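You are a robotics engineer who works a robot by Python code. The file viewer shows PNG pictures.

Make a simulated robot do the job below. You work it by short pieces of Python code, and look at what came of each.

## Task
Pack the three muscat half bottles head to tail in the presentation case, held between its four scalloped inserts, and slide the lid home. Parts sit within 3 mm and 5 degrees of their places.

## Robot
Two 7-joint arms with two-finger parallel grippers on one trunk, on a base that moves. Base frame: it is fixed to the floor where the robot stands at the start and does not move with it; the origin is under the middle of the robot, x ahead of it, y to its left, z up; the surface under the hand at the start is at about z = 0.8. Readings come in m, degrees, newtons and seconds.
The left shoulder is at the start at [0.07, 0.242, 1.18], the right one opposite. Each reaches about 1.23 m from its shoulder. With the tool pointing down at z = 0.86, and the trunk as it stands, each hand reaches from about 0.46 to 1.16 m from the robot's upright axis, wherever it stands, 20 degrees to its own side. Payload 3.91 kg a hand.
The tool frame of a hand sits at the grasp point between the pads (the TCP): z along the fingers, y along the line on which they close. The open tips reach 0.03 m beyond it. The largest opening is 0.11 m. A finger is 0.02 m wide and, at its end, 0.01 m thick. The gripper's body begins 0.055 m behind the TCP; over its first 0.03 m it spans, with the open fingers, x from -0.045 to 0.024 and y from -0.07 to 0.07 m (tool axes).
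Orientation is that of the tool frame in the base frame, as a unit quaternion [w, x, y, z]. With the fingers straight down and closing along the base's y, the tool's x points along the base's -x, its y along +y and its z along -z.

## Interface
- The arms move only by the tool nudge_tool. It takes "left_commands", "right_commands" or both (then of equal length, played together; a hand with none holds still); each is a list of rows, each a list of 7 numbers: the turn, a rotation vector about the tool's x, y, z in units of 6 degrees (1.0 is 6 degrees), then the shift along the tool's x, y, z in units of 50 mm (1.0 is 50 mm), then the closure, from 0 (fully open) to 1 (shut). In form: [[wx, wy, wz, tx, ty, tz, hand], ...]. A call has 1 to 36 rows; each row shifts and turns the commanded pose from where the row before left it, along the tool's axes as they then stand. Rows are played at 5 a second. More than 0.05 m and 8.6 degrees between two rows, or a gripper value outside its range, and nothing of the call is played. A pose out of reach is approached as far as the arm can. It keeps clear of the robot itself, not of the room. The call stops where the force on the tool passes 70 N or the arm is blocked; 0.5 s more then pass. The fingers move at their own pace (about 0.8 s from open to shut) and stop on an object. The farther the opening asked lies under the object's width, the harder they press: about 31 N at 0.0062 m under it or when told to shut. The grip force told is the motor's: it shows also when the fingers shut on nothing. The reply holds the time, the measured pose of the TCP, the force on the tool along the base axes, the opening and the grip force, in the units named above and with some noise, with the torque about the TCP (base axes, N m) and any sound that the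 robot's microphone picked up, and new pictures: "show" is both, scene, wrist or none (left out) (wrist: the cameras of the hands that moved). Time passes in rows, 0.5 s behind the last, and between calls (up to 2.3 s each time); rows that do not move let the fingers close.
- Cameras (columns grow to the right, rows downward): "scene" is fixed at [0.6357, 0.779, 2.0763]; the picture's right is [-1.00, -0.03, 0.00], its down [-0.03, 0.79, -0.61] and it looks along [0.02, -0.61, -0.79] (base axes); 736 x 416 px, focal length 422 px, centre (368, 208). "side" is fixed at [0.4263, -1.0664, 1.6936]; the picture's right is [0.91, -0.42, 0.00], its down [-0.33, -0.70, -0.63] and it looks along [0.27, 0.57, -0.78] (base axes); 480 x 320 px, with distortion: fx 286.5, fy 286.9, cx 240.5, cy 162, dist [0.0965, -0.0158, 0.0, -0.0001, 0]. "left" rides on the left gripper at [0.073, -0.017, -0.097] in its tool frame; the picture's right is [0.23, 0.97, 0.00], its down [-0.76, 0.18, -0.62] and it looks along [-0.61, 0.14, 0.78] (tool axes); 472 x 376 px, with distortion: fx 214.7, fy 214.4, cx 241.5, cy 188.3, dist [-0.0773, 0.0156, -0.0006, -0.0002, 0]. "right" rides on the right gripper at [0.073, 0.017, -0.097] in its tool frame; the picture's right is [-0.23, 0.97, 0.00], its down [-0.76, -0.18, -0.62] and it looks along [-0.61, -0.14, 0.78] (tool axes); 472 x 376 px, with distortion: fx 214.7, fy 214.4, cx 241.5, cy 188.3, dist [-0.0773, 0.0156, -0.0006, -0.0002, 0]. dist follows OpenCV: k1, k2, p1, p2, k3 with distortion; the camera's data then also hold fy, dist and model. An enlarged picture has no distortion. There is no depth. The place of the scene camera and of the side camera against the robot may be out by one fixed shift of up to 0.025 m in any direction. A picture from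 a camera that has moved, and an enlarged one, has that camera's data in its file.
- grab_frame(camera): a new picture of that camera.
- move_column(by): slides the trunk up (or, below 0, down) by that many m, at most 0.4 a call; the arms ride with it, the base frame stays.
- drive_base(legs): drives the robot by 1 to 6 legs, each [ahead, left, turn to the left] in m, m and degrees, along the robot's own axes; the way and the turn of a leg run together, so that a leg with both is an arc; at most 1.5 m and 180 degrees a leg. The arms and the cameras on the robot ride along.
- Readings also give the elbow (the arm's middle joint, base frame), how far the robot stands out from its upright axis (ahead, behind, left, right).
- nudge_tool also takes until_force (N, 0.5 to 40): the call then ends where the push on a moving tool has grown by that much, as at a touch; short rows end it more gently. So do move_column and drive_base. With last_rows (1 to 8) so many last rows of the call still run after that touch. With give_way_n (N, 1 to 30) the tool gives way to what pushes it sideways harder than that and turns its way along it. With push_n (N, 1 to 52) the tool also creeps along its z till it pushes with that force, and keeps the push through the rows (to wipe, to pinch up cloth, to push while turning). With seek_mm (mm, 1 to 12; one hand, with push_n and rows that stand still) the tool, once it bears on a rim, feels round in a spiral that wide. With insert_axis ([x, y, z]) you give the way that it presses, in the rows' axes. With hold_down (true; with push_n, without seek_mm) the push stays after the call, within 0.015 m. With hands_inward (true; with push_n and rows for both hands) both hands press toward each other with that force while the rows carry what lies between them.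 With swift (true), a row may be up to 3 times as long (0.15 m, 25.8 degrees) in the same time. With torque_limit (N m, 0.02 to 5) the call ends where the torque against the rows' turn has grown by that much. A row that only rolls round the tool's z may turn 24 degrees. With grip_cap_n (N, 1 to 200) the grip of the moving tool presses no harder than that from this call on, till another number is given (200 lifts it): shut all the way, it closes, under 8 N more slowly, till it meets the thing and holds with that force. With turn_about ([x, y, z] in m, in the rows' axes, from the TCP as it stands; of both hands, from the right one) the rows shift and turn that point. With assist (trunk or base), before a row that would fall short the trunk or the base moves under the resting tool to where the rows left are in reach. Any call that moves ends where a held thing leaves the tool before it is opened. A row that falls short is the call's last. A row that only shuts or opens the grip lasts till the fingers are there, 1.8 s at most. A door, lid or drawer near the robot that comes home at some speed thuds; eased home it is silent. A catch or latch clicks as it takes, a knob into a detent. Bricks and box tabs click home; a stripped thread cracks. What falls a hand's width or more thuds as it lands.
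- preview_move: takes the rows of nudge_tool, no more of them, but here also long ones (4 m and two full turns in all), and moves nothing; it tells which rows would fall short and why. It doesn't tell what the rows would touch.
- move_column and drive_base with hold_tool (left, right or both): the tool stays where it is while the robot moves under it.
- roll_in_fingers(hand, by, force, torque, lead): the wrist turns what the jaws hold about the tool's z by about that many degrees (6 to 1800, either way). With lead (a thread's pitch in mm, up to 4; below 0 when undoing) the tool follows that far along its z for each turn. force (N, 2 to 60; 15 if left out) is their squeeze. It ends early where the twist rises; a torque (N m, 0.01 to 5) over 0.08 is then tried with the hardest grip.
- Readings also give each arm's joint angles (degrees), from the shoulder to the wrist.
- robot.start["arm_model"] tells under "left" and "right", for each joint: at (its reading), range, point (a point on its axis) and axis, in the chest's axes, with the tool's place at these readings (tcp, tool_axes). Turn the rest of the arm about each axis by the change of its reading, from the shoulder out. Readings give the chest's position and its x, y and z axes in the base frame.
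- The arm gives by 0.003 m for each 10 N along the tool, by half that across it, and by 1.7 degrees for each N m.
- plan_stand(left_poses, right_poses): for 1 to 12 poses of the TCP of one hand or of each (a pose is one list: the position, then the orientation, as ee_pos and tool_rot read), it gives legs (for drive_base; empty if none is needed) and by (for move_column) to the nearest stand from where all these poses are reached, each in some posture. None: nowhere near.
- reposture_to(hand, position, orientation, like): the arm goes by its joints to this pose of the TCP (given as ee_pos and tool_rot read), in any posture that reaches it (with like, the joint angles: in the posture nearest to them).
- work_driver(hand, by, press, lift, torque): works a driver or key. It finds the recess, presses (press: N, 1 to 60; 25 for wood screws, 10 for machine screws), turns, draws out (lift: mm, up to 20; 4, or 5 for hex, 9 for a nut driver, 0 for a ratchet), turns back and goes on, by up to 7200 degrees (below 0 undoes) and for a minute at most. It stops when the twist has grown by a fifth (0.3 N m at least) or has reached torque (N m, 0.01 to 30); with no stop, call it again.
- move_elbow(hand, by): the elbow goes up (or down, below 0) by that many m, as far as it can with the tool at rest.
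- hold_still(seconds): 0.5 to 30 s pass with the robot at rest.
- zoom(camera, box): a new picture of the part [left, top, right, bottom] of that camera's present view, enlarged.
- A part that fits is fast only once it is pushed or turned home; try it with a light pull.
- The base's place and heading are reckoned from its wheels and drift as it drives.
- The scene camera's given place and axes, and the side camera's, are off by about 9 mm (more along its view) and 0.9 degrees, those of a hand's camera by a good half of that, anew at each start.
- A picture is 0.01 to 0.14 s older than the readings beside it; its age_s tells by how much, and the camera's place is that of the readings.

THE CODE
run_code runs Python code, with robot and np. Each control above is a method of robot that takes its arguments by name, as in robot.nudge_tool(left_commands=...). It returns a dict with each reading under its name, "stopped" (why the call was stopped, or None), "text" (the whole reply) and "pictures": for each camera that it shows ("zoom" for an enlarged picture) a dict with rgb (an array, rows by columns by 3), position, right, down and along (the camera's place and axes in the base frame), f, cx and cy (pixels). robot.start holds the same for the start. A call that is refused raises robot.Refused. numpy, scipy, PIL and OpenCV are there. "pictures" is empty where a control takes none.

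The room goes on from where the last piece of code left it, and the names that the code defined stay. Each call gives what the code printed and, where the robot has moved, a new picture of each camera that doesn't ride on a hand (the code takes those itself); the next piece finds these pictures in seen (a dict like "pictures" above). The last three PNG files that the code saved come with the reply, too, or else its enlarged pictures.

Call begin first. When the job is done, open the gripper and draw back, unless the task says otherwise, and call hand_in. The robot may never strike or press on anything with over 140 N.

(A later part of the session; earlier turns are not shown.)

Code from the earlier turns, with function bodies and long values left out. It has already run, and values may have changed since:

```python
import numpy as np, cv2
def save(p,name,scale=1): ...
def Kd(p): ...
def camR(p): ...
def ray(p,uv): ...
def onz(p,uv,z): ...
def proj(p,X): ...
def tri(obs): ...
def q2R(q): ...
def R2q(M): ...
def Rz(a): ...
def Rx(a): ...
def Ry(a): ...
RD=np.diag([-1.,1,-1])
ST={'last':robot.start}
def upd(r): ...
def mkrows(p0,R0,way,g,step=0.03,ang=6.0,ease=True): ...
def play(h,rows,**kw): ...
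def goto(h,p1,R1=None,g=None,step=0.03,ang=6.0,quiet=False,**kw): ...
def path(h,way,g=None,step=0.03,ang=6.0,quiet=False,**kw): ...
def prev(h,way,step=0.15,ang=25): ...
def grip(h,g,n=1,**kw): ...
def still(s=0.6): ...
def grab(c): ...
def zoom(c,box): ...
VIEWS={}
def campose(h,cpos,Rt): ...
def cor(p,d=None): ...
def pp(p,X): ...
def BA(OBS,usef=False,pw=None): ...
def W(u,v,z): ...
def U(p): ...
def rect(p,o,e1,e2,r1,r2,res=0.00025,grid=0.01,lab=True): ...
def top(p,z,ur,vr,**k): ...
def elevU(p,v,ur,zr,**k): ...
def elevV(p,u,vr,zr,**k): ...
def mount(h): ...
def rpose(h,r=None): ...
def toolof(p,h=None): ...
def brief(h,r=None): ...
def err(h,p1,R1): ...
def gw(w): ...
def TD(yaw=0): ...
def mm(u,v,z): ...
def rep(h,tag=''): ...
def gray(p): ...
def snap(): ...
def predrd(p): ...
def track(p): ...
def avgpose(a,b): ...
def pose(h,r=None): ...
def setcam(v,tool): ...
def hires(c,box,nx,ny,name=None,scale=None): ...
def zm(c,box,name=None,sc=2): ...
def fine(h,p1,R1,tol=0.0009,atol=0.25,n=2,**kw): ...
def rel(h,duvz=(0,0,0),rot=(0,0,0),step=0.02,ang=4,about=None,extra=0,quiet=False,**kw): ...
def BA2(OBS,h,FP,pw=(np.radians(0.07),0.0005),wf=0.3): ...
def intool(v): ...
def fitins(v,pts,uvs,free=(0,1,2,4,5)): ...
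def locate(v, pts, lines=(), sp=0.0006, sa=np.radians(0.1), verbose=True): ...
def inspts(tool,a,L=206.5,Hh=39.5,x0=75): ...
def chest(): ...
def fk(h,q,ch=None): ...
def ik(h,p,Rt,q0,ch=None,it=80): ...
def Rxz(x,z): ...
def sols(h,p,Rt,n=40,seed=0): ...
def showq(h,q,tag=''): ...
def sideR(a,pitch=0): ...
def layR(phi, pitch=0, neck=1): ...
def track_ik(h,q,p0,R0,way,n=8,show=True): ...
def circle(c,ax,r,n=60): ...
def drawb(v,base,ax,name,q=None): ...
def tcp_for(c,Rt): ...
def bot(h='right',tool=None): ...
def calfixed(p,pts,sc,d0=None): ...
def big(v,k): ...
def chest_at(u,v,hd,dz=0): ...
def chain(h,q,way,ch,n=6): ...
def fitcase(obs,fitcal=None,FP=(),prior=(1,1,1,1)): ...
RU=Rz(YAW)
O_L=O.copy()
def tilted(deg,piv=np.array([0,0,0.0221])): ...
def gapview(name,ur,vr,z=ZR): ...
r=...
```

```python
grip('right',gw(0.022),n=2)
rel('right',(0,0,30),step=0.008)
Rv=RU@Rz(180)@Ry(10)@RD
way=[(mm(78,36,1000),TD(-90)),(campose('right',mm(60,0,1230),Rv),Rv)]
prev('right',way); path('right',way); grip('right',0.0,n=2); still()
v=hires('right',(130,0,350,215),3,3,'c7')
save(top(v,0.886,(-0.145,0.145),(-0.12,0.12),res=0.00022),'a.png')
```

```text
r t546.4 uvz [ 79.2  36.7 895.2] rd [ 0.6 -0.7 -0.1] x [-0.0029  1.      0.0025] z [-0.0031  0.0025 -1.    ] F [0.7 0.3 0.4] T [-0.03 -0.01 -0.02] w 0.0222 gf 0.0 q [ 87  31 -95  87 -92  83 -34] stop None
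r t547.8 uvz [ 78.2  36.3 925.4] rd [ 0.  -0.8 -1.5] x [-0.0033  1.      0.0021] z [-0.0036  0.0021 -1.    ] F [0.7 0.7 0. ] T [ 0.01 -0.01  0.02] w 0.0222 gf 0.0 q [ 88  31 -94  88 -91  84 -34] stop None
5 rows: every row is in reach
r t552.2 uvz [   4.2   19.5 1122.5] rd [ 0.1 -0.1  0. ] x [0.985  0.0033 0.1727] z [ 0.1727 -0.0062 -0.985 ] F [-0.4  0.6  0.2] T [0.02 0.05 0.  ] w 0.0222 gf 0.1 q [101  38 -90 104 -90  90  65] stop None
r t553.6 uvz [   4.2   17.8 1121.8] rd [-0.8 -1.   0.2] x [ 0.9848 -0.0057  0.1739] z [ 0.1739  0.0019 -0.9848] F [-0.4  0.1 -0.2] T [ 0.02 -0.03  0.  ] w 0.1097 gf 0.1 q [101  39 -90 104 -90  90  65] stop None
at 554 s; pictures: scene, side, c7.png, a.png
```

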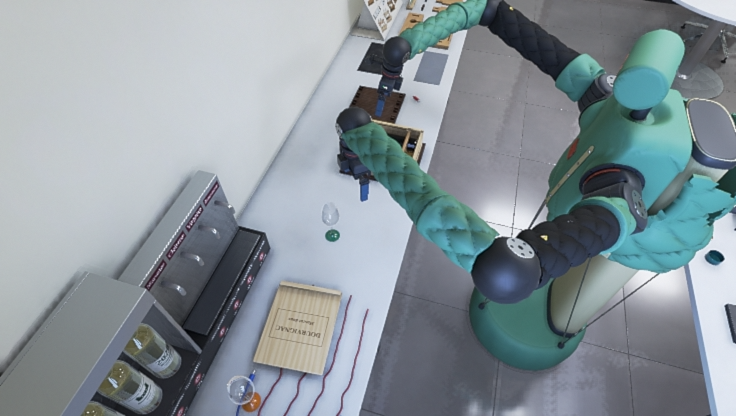

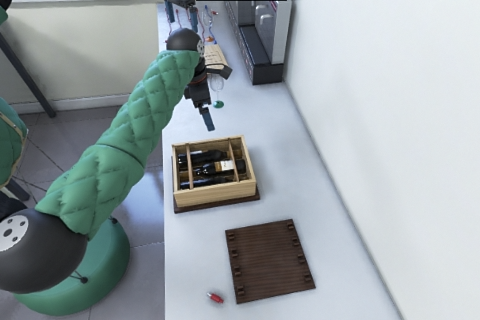

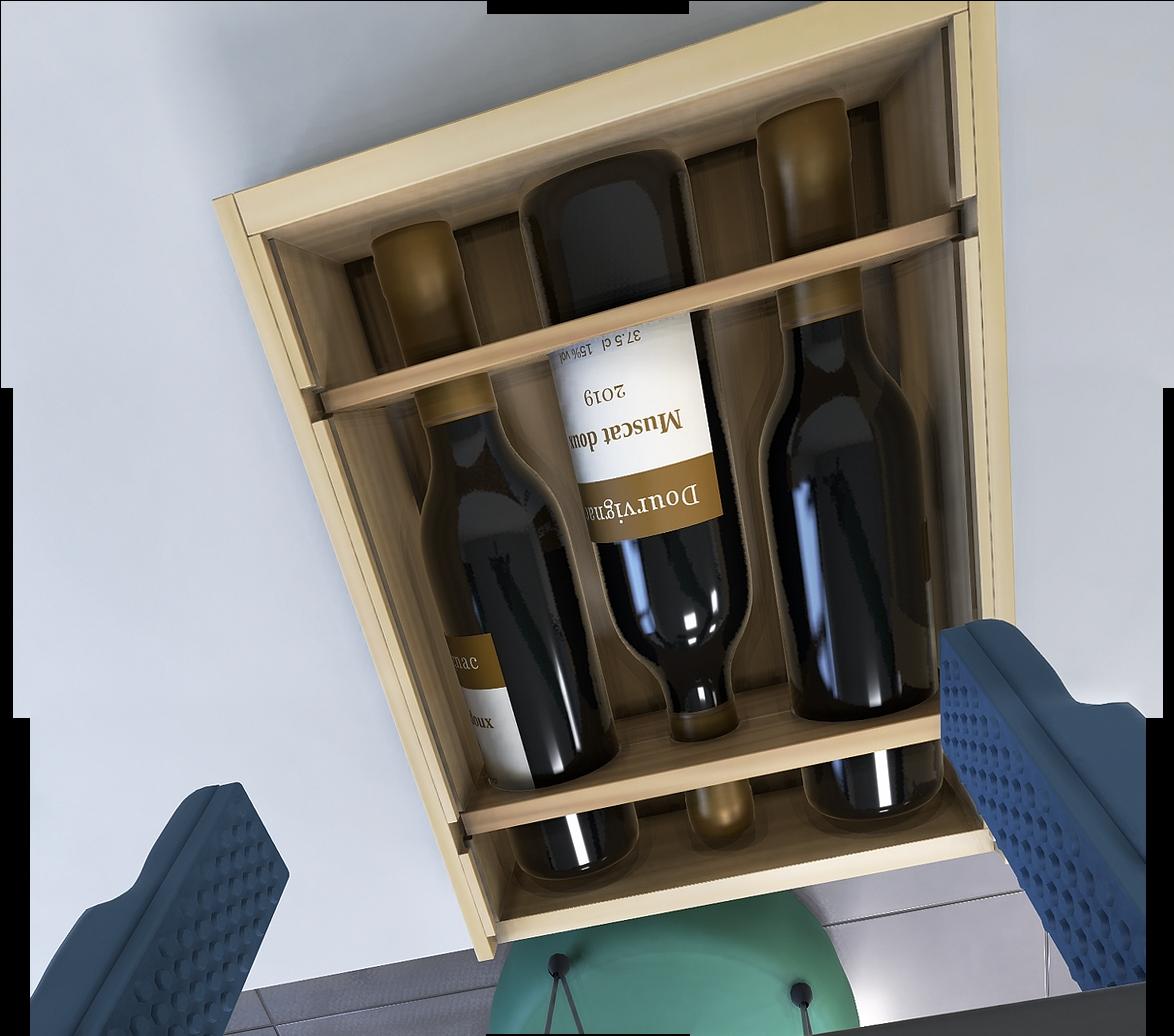

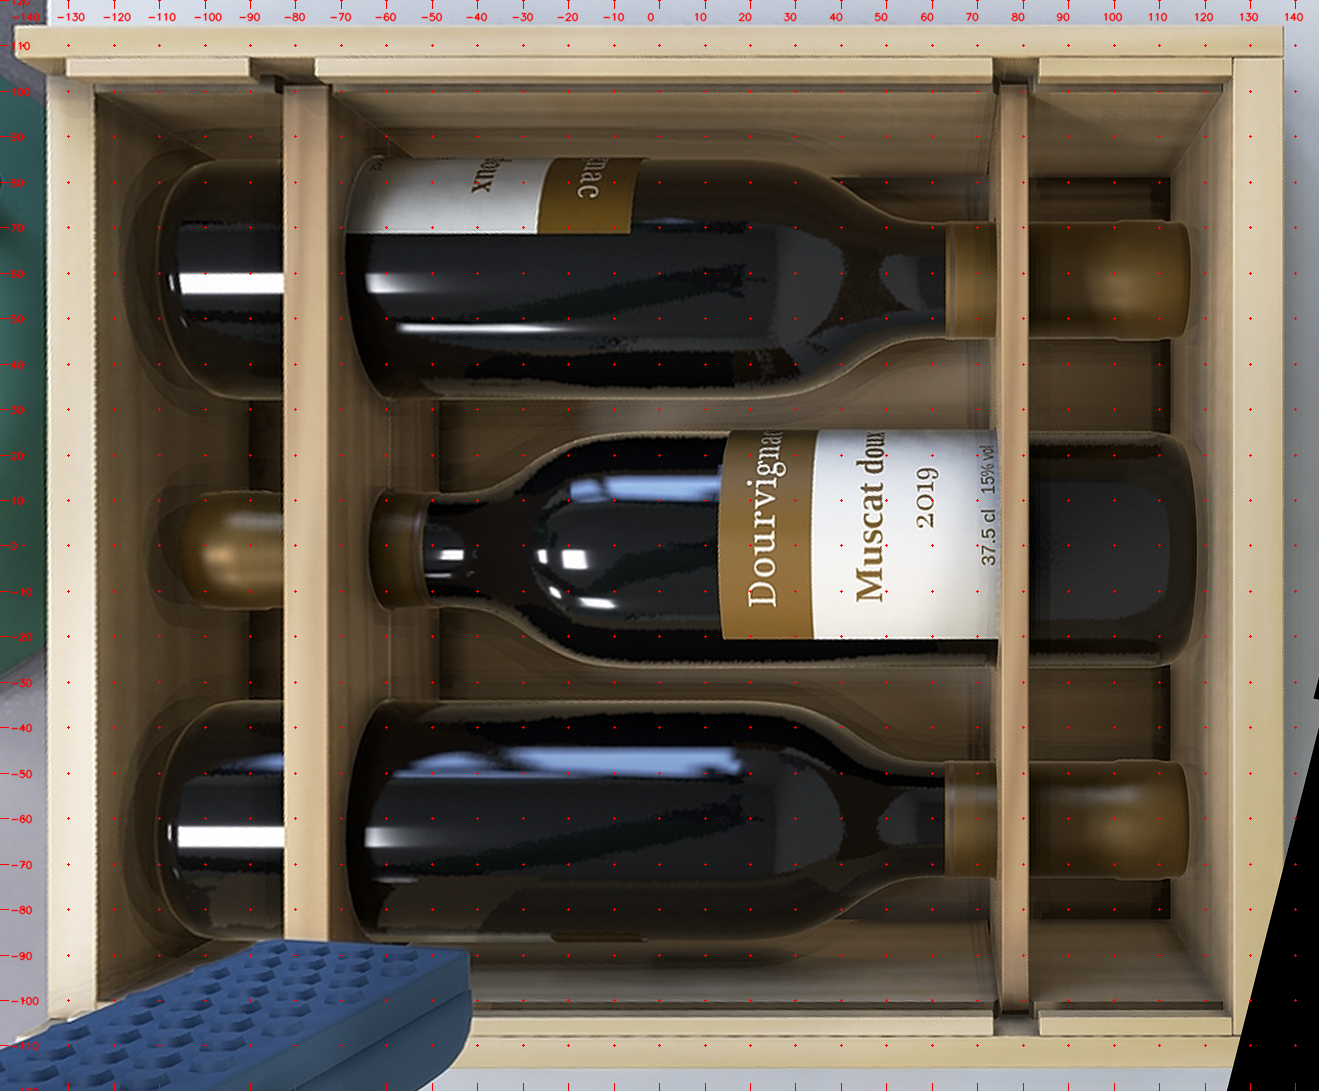

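```python
path('right',[(mm(20,-330,1130),TD(180))])
O=O_L.copy()
for nm,Rv,c,bx_ in (('k1',RU@Rz(90)@Ry(10)@RD,mm(70,640,1230),(120,0,370,215)),('k2',RU@Rz(10)@Ry(5)@RD,mm(-40,700,1230),(100,0,380,215))):
    way=[(campose('left',c,Rv),Rv)]
    prev('left',way); path('left',way); still()
    v=hires('left',bx_,3,3,nm)
```

```text
r t557.8 uvz [  21.1 -330.  1132.9] rd [-0.3 -0.6 -1. ] x [1.     0.0033 0.0068] z [ 0.0068 -0.0043 -1.    ] F [ 0.  -0.5  0.5] T [ 0.02 -0.01 -0.01] w 0.1097 gf 0.1 q [101  60 -90  93 -85  99  32] stop None
3 rows: every row is in reach
l t561.0 uvz [  52.8  695.6 1119.3] rd [-0.4  0.  -0.3] x [-0.0008 -0.9843  0.1764] z [ 0.0005 -0.1764 -0.9843] F [-0.6  0.3  0.1] T [ 0.   -0.01 -0.01] w 0.11 gf 0.0 q [ 121   60 -122   80  -65   85  -75] stop None
4 rows: every row is in reach
l t564.9 uvz [  21.1  727.7 1127.7] rd [-0.6  0.7 -0.1] x [-0.9811 -0.1726  0.0871] z [-0.0852 -0.0183 -0.9962] F [0.6 0.7 0.4] T [0.02 0.01 0.02] w 0.11 gf 0.0 q [ 119   62 -117   81  -75   96 -153] stop None
at 566 s; pictures: scene, side, k1.png, k2.png
```

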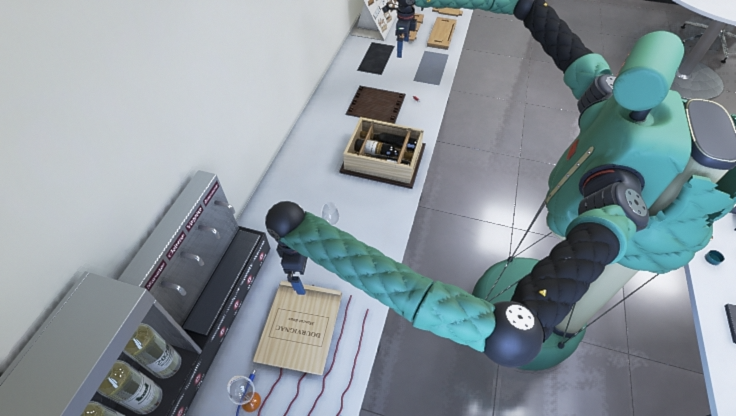

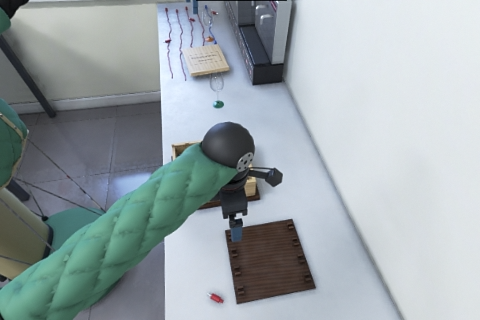

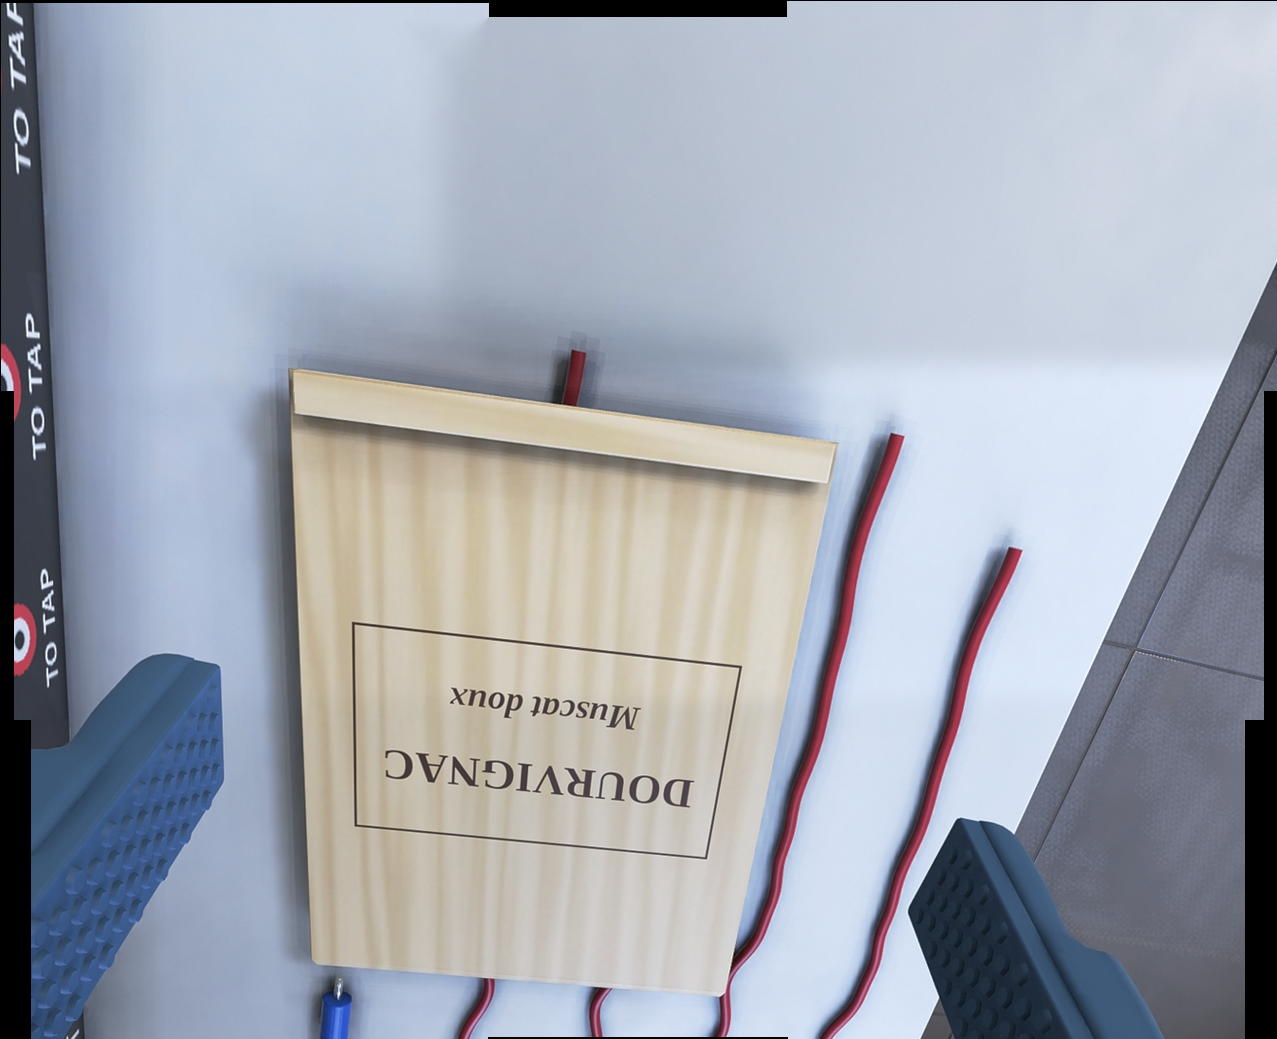

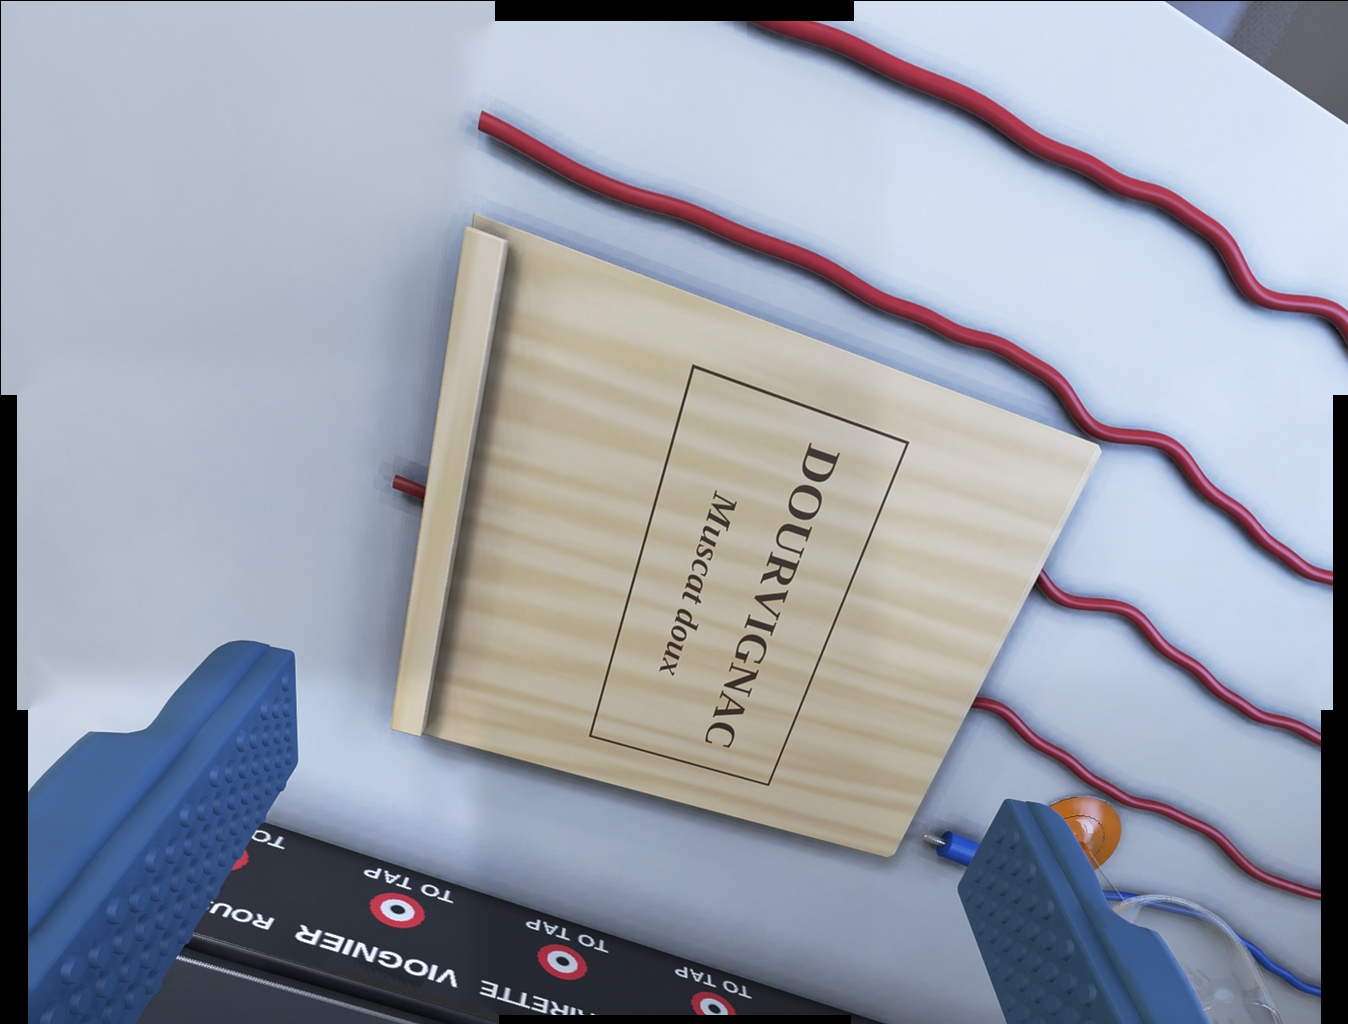

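```python
Rv=RU@Rz(20)@Ry(-30)@RD
way=[(campose('left',mm(-200,620,990),Rv),Rv)]; print(U(way[0][0]))
prev('left',way); path('left',way); still()
v=hires('left',(110,60,380,225),3,3,'k3')
```

```text
[-0.1008  0.6742  0.9425]
2 rows: every row is in reach
l t567.8 uvz [-99.8 675.6 941.2] rd [-0.4 -0.2 -0.4] x [-0.8148 -0.2884 -0.5029] z [ 0.4717  0.1744 -0.8643] F [-0.9 -0.5  0.5] T [ 0.02 -0.03  0.  ] w 0.11 gf 0.1 q [ 112   82 -122  120 -121   65 -114] stop None
at 568 s; pictures: scene, side, k3.png
```

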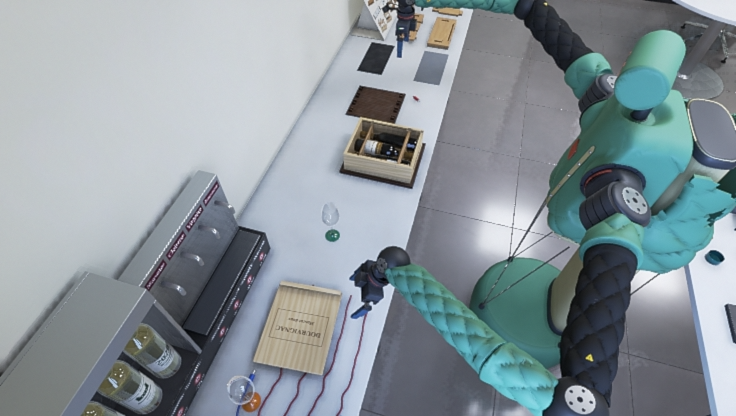

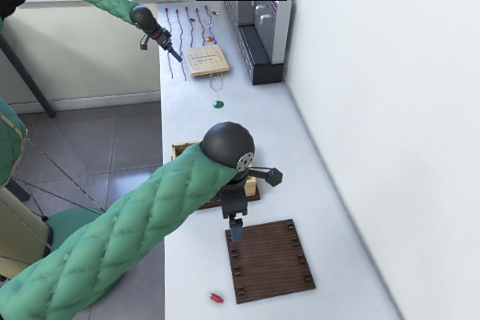

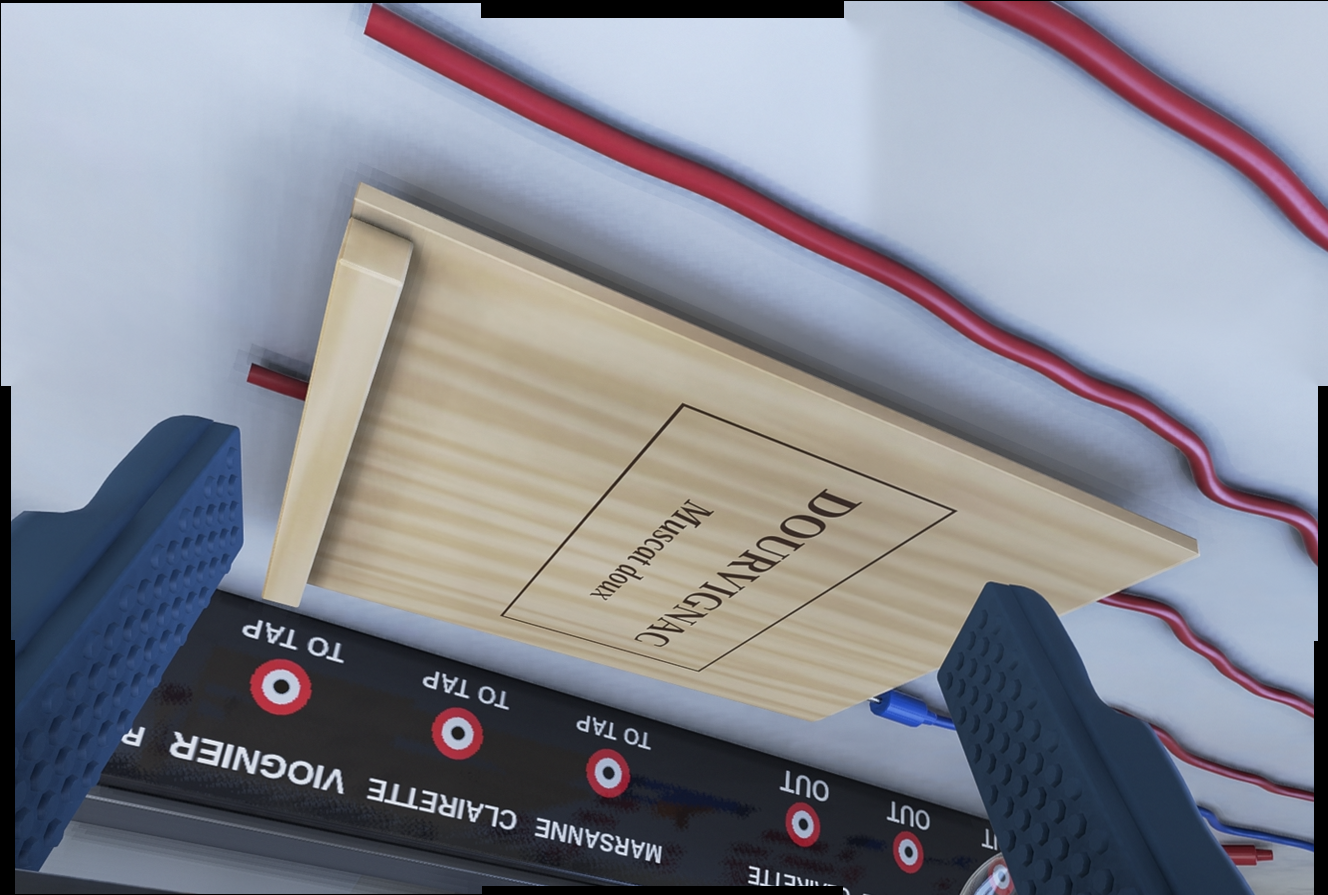

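```python
import inspect
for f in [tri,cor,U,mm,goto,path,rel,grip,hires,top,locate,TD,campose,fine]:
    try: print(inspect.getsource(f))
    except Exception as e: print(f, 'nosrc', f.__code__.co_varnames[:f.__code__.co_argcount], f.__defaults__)
O=O_L.copy()
picks={
'pf_rn':{'k1':(741,667),'k2':(693,366),'k3':(683,404)},
'pf_fn':{'k1':(707,858),'k2':(908,442),'k3':(956,511)},
'pf_rf':{'k1':(353,623),'k2':(590,736),'k3':(501,615)},
'pf_ff':{'k1':(356,826),'k2':(769,785),'k3':(699,671)},
'bar_nr':{'k1':(833,450),'k2':(466,227),'k3':(339,260)},
'bar_nf':{'k1':(827,482),'k2':(503,240),'k3':(402,284)},
'bar_fr':{'k1':(295,377),'k2':(391,728),'k3':(262,598)},
'bar_ff':{'k1':(295,413),'k2':(421,735),'k3':(297,607)},
'lid_rn':{'k1':(838,443),'k2':(473,213),'k3':(355,199)},
'lid_fn':{'k1':(725,995),'k2':(1101,449),'k3':(1199,552)},
'lid_ff':{'k1':(313,962),'k2':(892,856),'k3':(818,720)},
}
for k,d in picks.items():
    r=tri([(cor(VIEWS[n]),px) for n,px in d.items()])
    print(k,r)
```

```text
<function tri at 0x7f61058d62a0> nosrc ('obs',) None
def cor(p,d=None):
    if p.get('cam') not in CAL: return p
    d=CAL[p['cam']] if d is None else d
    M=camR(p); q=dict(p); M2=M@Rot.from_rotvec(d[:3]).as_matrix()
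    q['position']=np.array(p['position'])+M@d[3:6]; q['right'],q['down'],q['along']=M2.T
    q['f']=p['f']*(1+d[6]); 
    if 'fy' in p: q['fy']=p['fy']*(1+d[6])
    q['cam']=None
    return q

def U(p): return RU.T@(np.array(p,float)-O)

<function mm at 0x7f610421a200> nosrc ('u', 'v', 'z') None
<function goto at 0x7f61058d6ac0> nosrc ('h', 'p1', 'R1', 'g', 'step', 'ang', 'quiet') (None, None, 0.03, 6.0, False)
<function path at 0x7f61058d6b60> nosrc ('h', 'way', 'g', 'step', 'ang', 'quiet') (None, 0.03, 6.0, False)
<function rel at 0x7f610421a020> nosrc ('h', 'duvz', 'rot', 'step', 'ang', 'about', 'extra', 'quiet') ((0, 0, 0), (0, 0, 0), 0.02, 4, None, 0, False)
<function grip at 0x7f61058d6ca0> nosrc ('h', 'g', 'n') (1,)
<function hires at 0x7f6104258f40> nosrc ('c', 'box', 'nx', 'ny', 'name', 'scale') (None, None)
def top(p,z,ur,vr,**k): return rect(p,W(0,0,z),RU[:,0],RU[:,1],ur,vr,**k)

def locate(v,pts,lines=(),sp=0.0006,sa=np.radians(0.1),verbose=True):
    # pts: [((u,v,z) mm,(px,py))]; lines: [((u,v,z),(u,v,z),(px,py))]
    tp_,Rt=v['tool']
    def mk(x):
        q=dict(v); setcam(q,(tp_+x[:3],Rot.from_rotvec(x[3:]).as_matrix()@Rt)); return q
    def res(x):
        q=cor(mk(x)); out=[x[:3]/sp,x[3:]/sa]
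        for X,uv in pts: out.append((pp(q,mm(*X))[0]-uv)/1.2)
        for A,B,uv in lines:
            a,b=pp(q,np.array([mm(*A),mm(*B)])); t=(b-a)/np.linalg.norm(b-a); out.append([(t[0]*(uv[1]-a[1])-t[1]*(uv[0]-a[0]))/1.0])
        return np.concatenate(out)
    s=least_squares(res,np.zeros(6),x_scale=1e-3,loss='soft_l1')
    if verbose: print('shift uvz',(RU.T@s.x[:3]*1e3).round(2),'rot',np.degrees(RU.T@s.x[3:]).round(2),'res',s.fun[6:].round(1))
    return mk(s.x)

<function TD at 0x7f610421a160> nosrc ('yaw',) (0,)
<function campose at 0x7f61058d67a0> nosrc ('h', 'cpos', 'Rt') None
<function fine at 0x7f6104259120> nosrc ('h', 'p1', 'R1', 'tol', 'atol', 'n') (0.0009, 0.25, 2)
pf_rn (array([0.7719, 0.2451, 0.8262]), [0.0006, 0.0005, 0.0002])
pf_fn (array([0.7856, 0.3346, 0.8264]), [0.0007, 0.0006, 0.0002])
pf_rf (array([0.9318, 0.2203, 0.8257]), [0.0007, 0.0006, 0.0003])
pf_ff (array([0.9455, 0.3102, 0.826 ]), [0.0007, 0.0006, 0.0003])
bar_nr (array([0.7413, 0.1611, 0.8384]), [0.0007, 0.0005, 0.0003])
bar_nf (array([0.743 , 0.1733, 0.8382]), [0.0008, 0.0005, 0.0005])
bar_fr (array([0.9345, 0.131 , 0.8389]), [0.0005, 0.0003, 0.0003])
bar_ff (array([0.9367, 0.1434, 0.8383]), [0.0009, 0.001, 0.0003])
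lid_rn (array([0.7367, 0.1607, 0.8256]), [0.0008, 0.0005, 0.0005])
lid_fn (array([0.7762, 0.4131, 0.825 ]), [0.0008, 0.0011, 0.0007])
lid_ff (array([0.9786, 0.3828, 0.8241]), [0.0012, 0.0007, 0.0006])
at 568 s; pictures: none, as the robot has not moved
```

```python
LP={}
for k,d in picks.items():
    r=tri([(cor(VIEWS[n]),px) for n,px in d.items()])
    LP[k]=U(r[0])*1e3
    print(k,LP[k].round(1))
def ang(a,b): d=LP[b]-LP[a]; return np.degrees(np.arctan2(d[1],d[0])).round(2), np.linalg.norm(d).round(1)
for a,b in [('pf_rn','pf_fn'),('pf_rf','pf_ff'),('lid_rn','lid_fn'),('pf_rn','pf_rf'),('pf_fn','pf_ff'),('bar_nr','bar_fr'),('bar_nf','bar_ff'),('lid_fn','lid_ff'),('bar_nr','bar_nf')]: print(a,b,ang(a,b))
import os; print(os.getcwd(), [f for f in os.listdir('.') if f.startswith('k')])
from PIL import Image
for n in ['k1','k2','k3']:
    Image.open(n+'.png').save(n+'_again.png')
```

```text
pf_rn [-21.6 724.3 826.2]
pf_fn [-31.  814.3 826.4]
pf_rf [139.3 740.7 825.7]
pf_ff [129.8 831.2 826. ]
bar_nr [-30.  635.2 838.4]
bar_nf [-31.4 647.5 838.2]
bar_fr [164.5 655.  838.9]
bar_ff [163.6 667.6 838.3]
lid_rn [-34.4 633.7 825.6]
lid_fn [-59.9 887.9 825. ]
lid_ff [143.6 909.7 824.1]
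pf_rn pf_fn (np.float64(95.96), np.float64(90.5))
pf_rf pf_ff (np.float64(95.99), np.float64(90.9))
lid_rn lid_fn (np.float64(95.74), np.float64(255.4))
pf_rn pf_rf (np.float64(5.82), np.float64(161.8))
pf_fn pf_ff (np.float64(5.98), np.float64(161.7))
bar_nr bar_fr (np.float64(5.8), np.float64(195.5))
bar_nf bar_ff (np.float64(5.88), np.float64(196.0))
lid_fn lid_ff (np.float64(6.13), np.float64(204.7))
bar_nr bar_nf (np.float64(96.63), np.float64(12.3))
/workdir/runs/start0 ['k1.png', 'k3.png', 'k2.png']
at 568 s; pictures: k1_again.png, k2_again.png, k3_again.png
```

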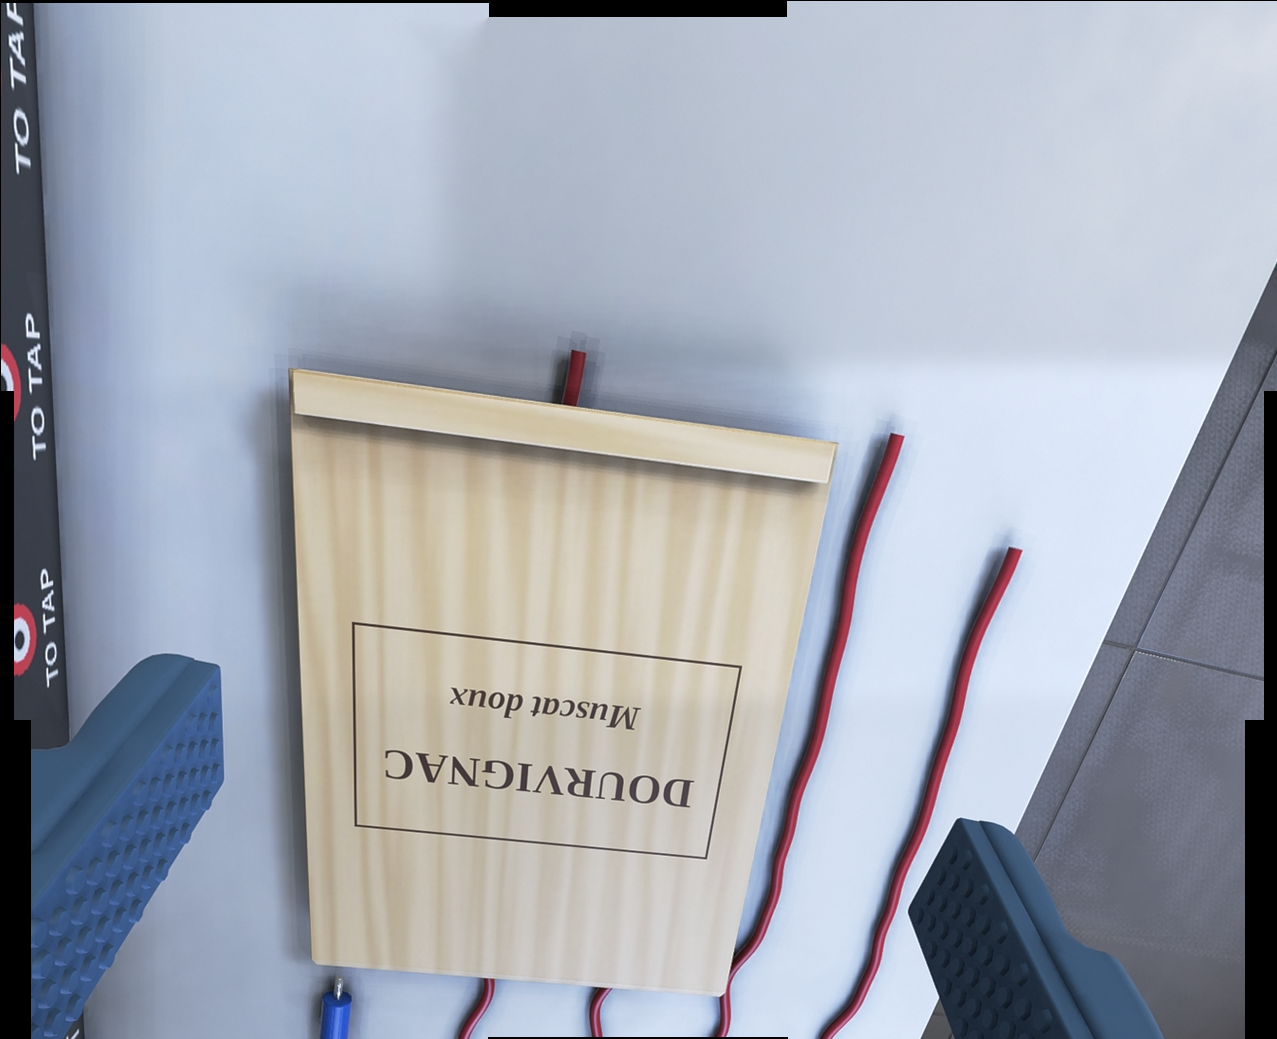

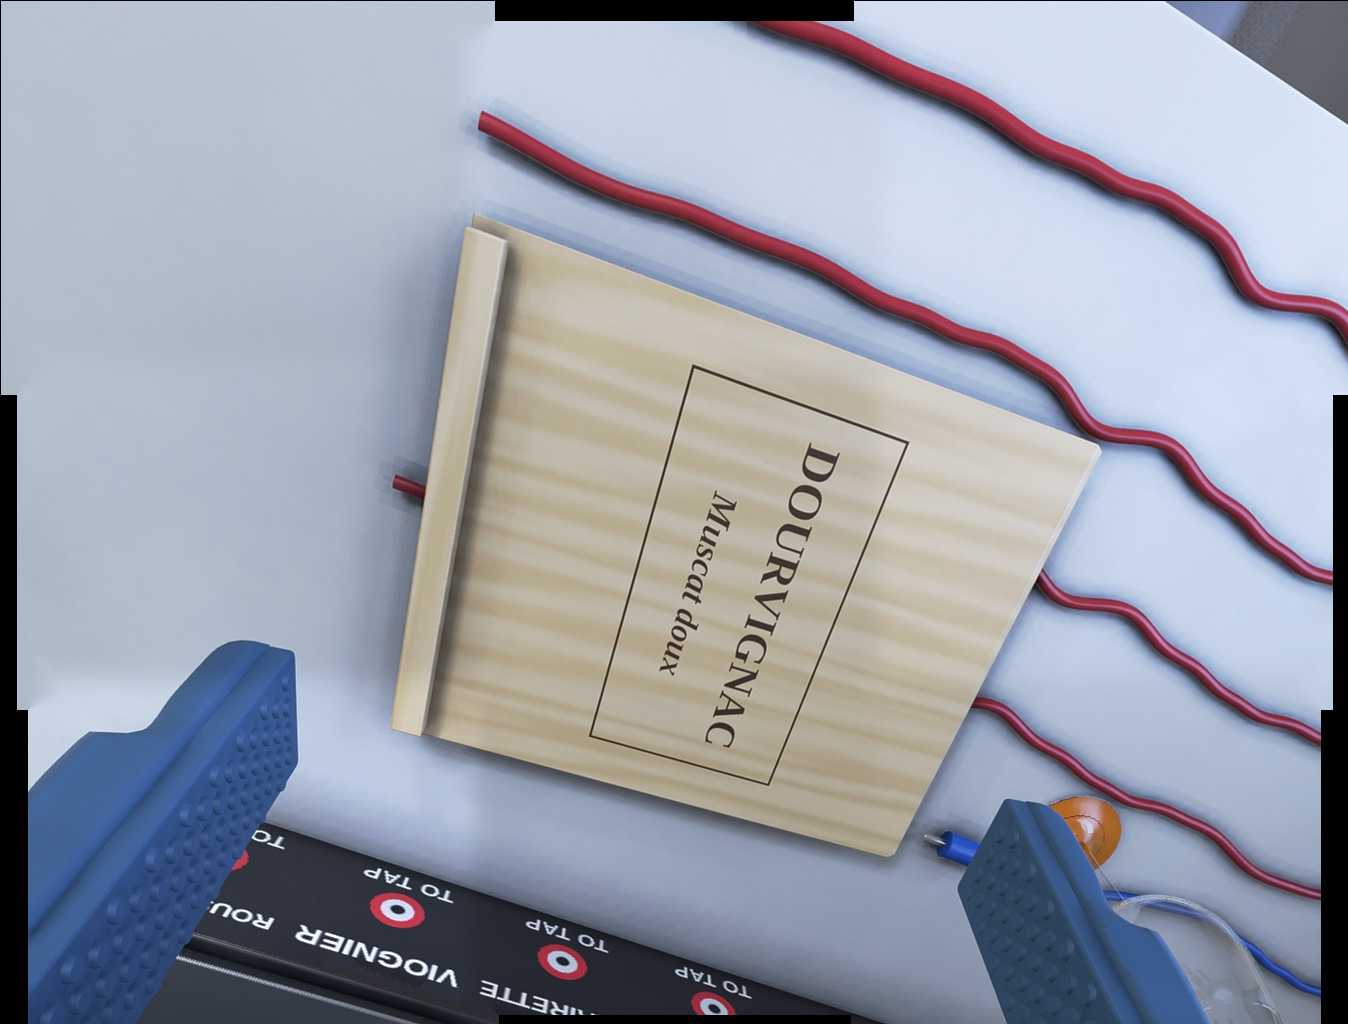

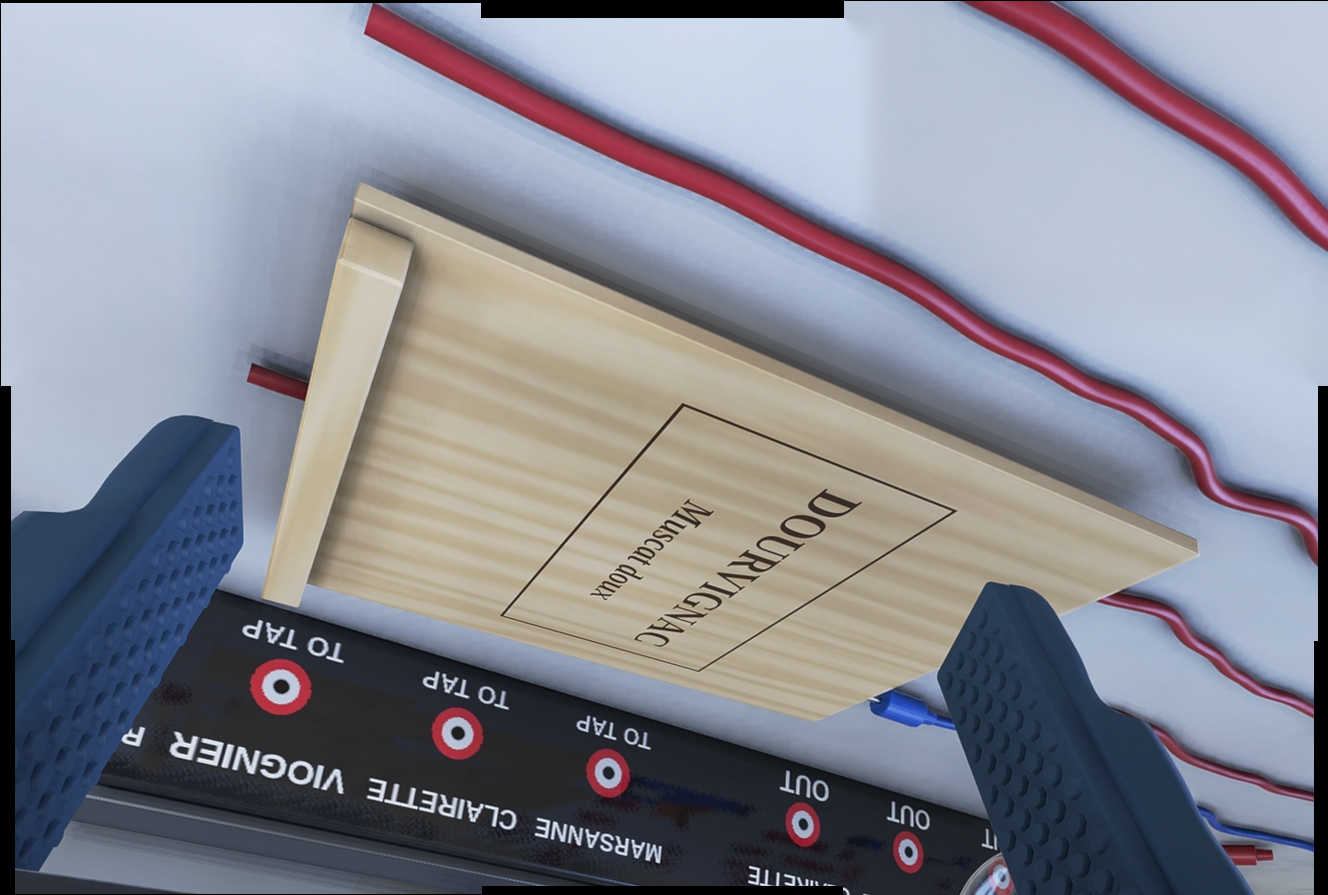

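```python
p,R=pose('left'); print(U(p)*1e3, (RU.T@R).round(2))
LY=95.9
BC=np.array([66.7,651.3])
way=[(mm(-100,676,1060),R),(mm(-40,660,1080),TD(60)),(mm(20,655,1080),TD(130)),(mm(BC[0],BC[1],1060),TD(90+LY)),(mm(BC[0],BC[1],857),TD(90+LY))]
r=prev('left',way)
print(r if not isinstance(r,dict) else r['text'])
print(ST['last'].keys())
```

```text
[-100.0459  675.8285  941.4783] [[-0.82 -0.34  0.47]
 [-0.29  0.94  0.17]
 [-0.5   0.01 -0.86]]
11 rows: every row is in reach
every row is in reach
dict_keys(['stopped', 'text', 'clock', 'left_ee_pos', 'left_tool_rot', 'left_wrist_force', 'left_mean force', 'left_wrist_torque', 'left_gripper_width', 'left_gripper_force', 'left_joint angles', 'left_elbow', 'right_ee_pos', 'right_tool_rot', 'right_wrist_force', 'right_mean force', 'right_wrist_torque', 'right_gripper_width', 'right_gripper_force', 'right_joint angles', 'right_elbow', 'trunk travel left (down, up)', 'robot x, y, heading', 'stands out', 'chest position', 'chest axes', 'pictures'])
at 568 s; pictures: scene, side
```

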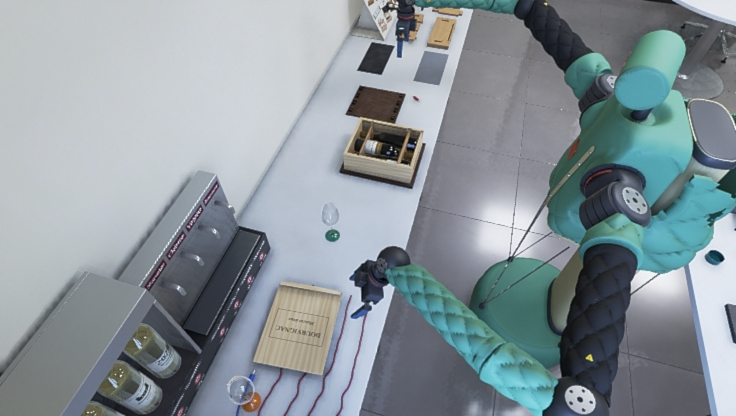

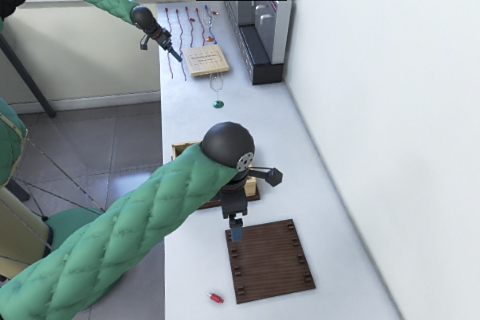

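```python
r=path('left',way[:4],step=0.03,ang=7)
brief('left')
r=goto('left',mm(BC[0],BC[1],950),TD(90+LY),g=gw(0.05),step=0.025)
fine('left',mm(BC[0],BC[1],950),TD(90+LY))
brief('left')
v=hires('left',(0,0,472,376),3,3,'k4')
```

```text
l t575.7 uvz [  66.2  649.6 1062.5] rd [-0.1  0.4  0.6] x [0.9943 0.1066 0.0012] z [ 0.0015 -0.0029 -1.    ] F [-0.2  0.8 -0.2] T [0.01 0.01 0.02] w 0.11 gf 0.0 q [ 116   57 -120   84  -75   83   29] stop None
l t575.7 uvz [  66.2  649.6 1062.5] rd [-0.1  0.4  0.6] x [0.9943 0.1066 0.0012] z [ 0.0015 -0.0029 -1.    ] F [-0.2  0.8 -0.2] T [0.01 0.01 0.02] w 0.11 gf 0.0 q [ 116   57 -120   84  -75   83   29] stop None
l t577.4 uvz [ 67.5 652.1 948.5] rd [-0.3  0.5 -0.1] x [ 0.9944  0.106  -0.0002] z [ 0.0002 -0.0035 -1.    ] F [ 1.  -0.8  0.2] T [-0.02 -0.01 -0.03] w 0.0497 gf 0.1 q [ 108   57 -122   84  -78   75   29] stop None
  fine: err 1.02 mm 0.20 deg
l t578.7 uvz [ 65.8 651.4 950.5] rd [-0.   1.   0.2] x [ 0.995   0.0999 -0.0004] z [-0.0006  0.002  -1.    ] F [ 0.4 -0.4 -0.6] T [-0.04 -0.01 -0.05] w 0.0497 gf 0.0 q [ 108   57 -122   84  -78   75   29] stop None
l t578.7 uvz [ 65.8 651.4 950.5] rd [-0.   1.   0.2] x [ 0.995   0.0999 -0.0004] z [-0.0006  0.002  -1.    ] F [ 0.4 -0.4 -0.6] T [-0.04 -0.01 -0.05] w 0.0497 gf 0.0 q [ 108   57 -122   84  -78   75   29] stop None
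at 579 s; pictures: scene, side, k4.png
```

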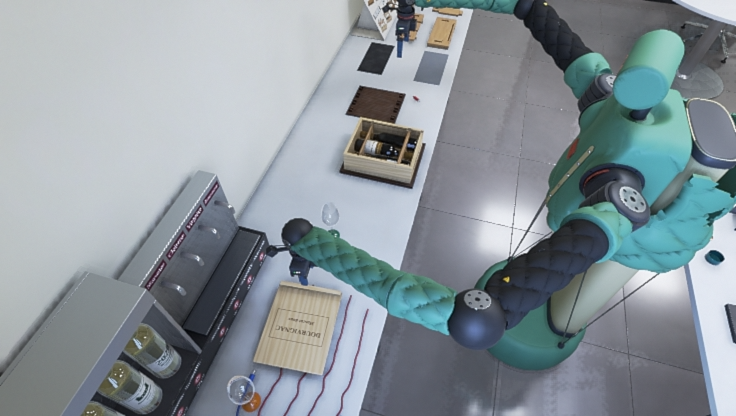

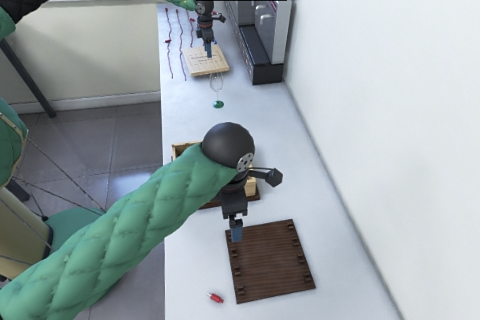

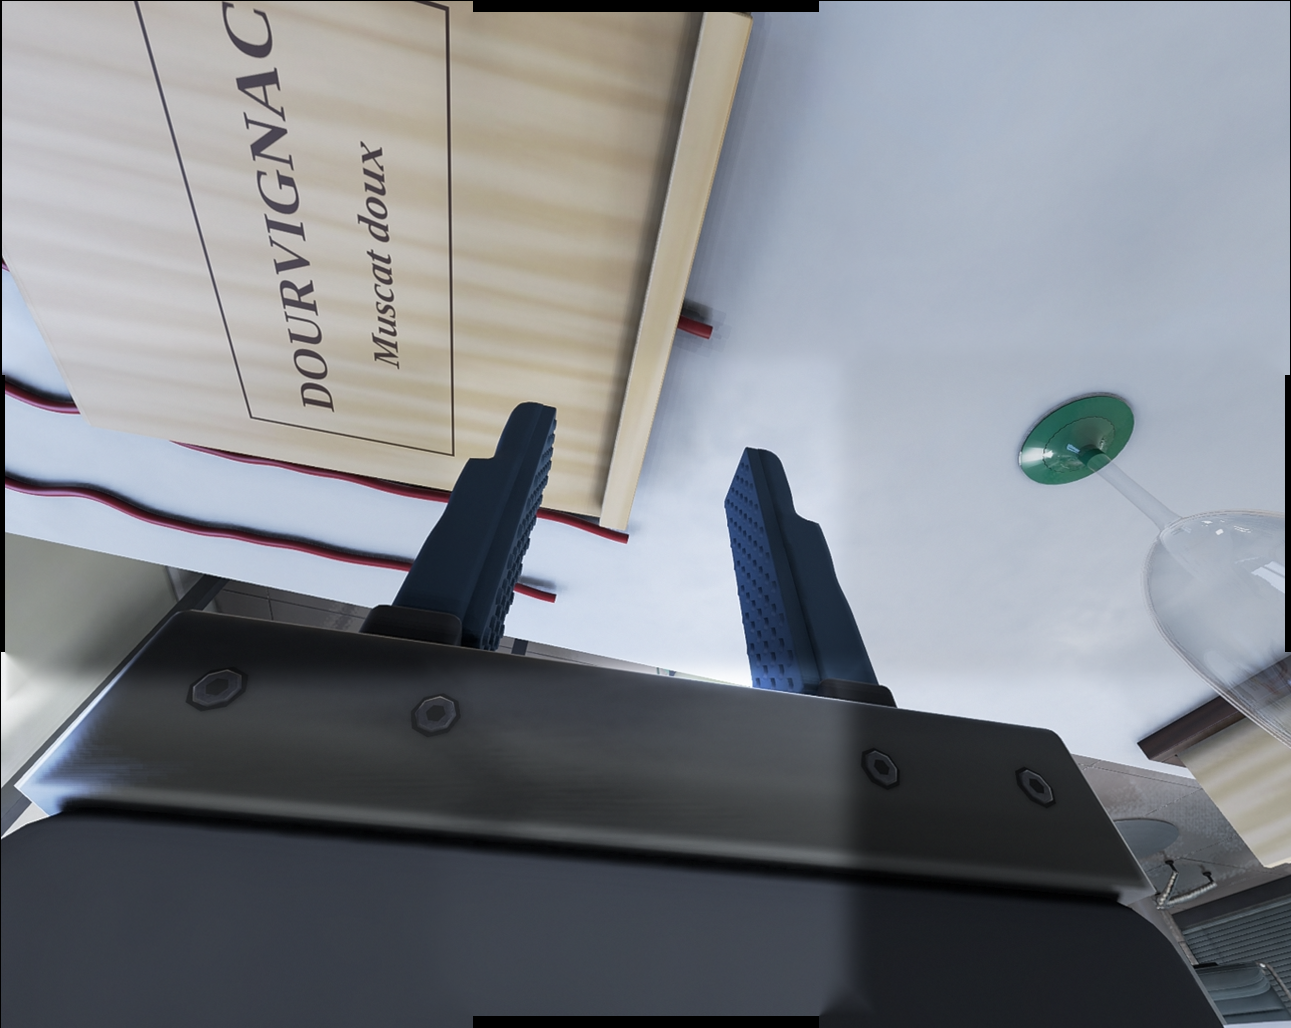

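```python
v=VIEWS['k4']
pts=[(LP['pf_rn'],(454,455)),(LP['pf_fn'],(250,417)),(LP['pf_rf'],(448,8)),(LP['bar_nr'],(627,530)),(LP['bar_nf'],(600,527))]
for X,uv in pts: print(pp(cor(v),mm(*X))[0].round(1),uv)
q=locate(v,pts)
print(U(q['tool'][0])*1e3)
goto('left',mm(BC[0],BC[1],880),TD(90+LY),g=gw(0.03),step=0.015)
fine('left',mm(BC[0],BC[1],880),TD(90+LY))
v=hires('left',(0,0,330,240),3,2,'k5')
```

```text
[451.5 457.2] (454, 455)
[249.1 420.3] (250, 417)
[444.   9.] (448, 8)
[622.2 531.5] (627, 530)
[598.1 527.3] (600, 527)
shift uvz [-0.56  0.76  0.39] rot [0.04 0.03 0.05] res [-0.4  0.8  1.1  1.5 -0.2 -0.5 -2.5  0.4 -0.  -0.7]
[ 65.2531 652.2063 950.8805]
l t580.3 uvz [ 67.8 652.  881.1] rd [ 0.2  0.7 -0.9] x [ 0.9949  0.1005 -0.0012] z [-0.0014  0.0019 -1.    ] F [ 0.1 -0.2 -0.5] T [-0.01  0.02 -0.02] w 0.0297 gf 0.1 q [ 105   56 -123   83  -79   70   29] stop None
  fine: err 1.40 mm 0.51 deg
l t581.7 uvz [ 66.4 651.3 881.4] rd [-0.2  0.7 -0.3] x [ 0.9941  0.1088 -0.0009] z [-0.0002 -0.0065 -1.    ] F [0.5 0.5 0.1] T [-0.03  0.   -0.01] w 0.0297 gf 0.0 q [ 104   56 -123   83  -79   70   29] stop None
at 582 s; pictures: scene, side, k5.png
```

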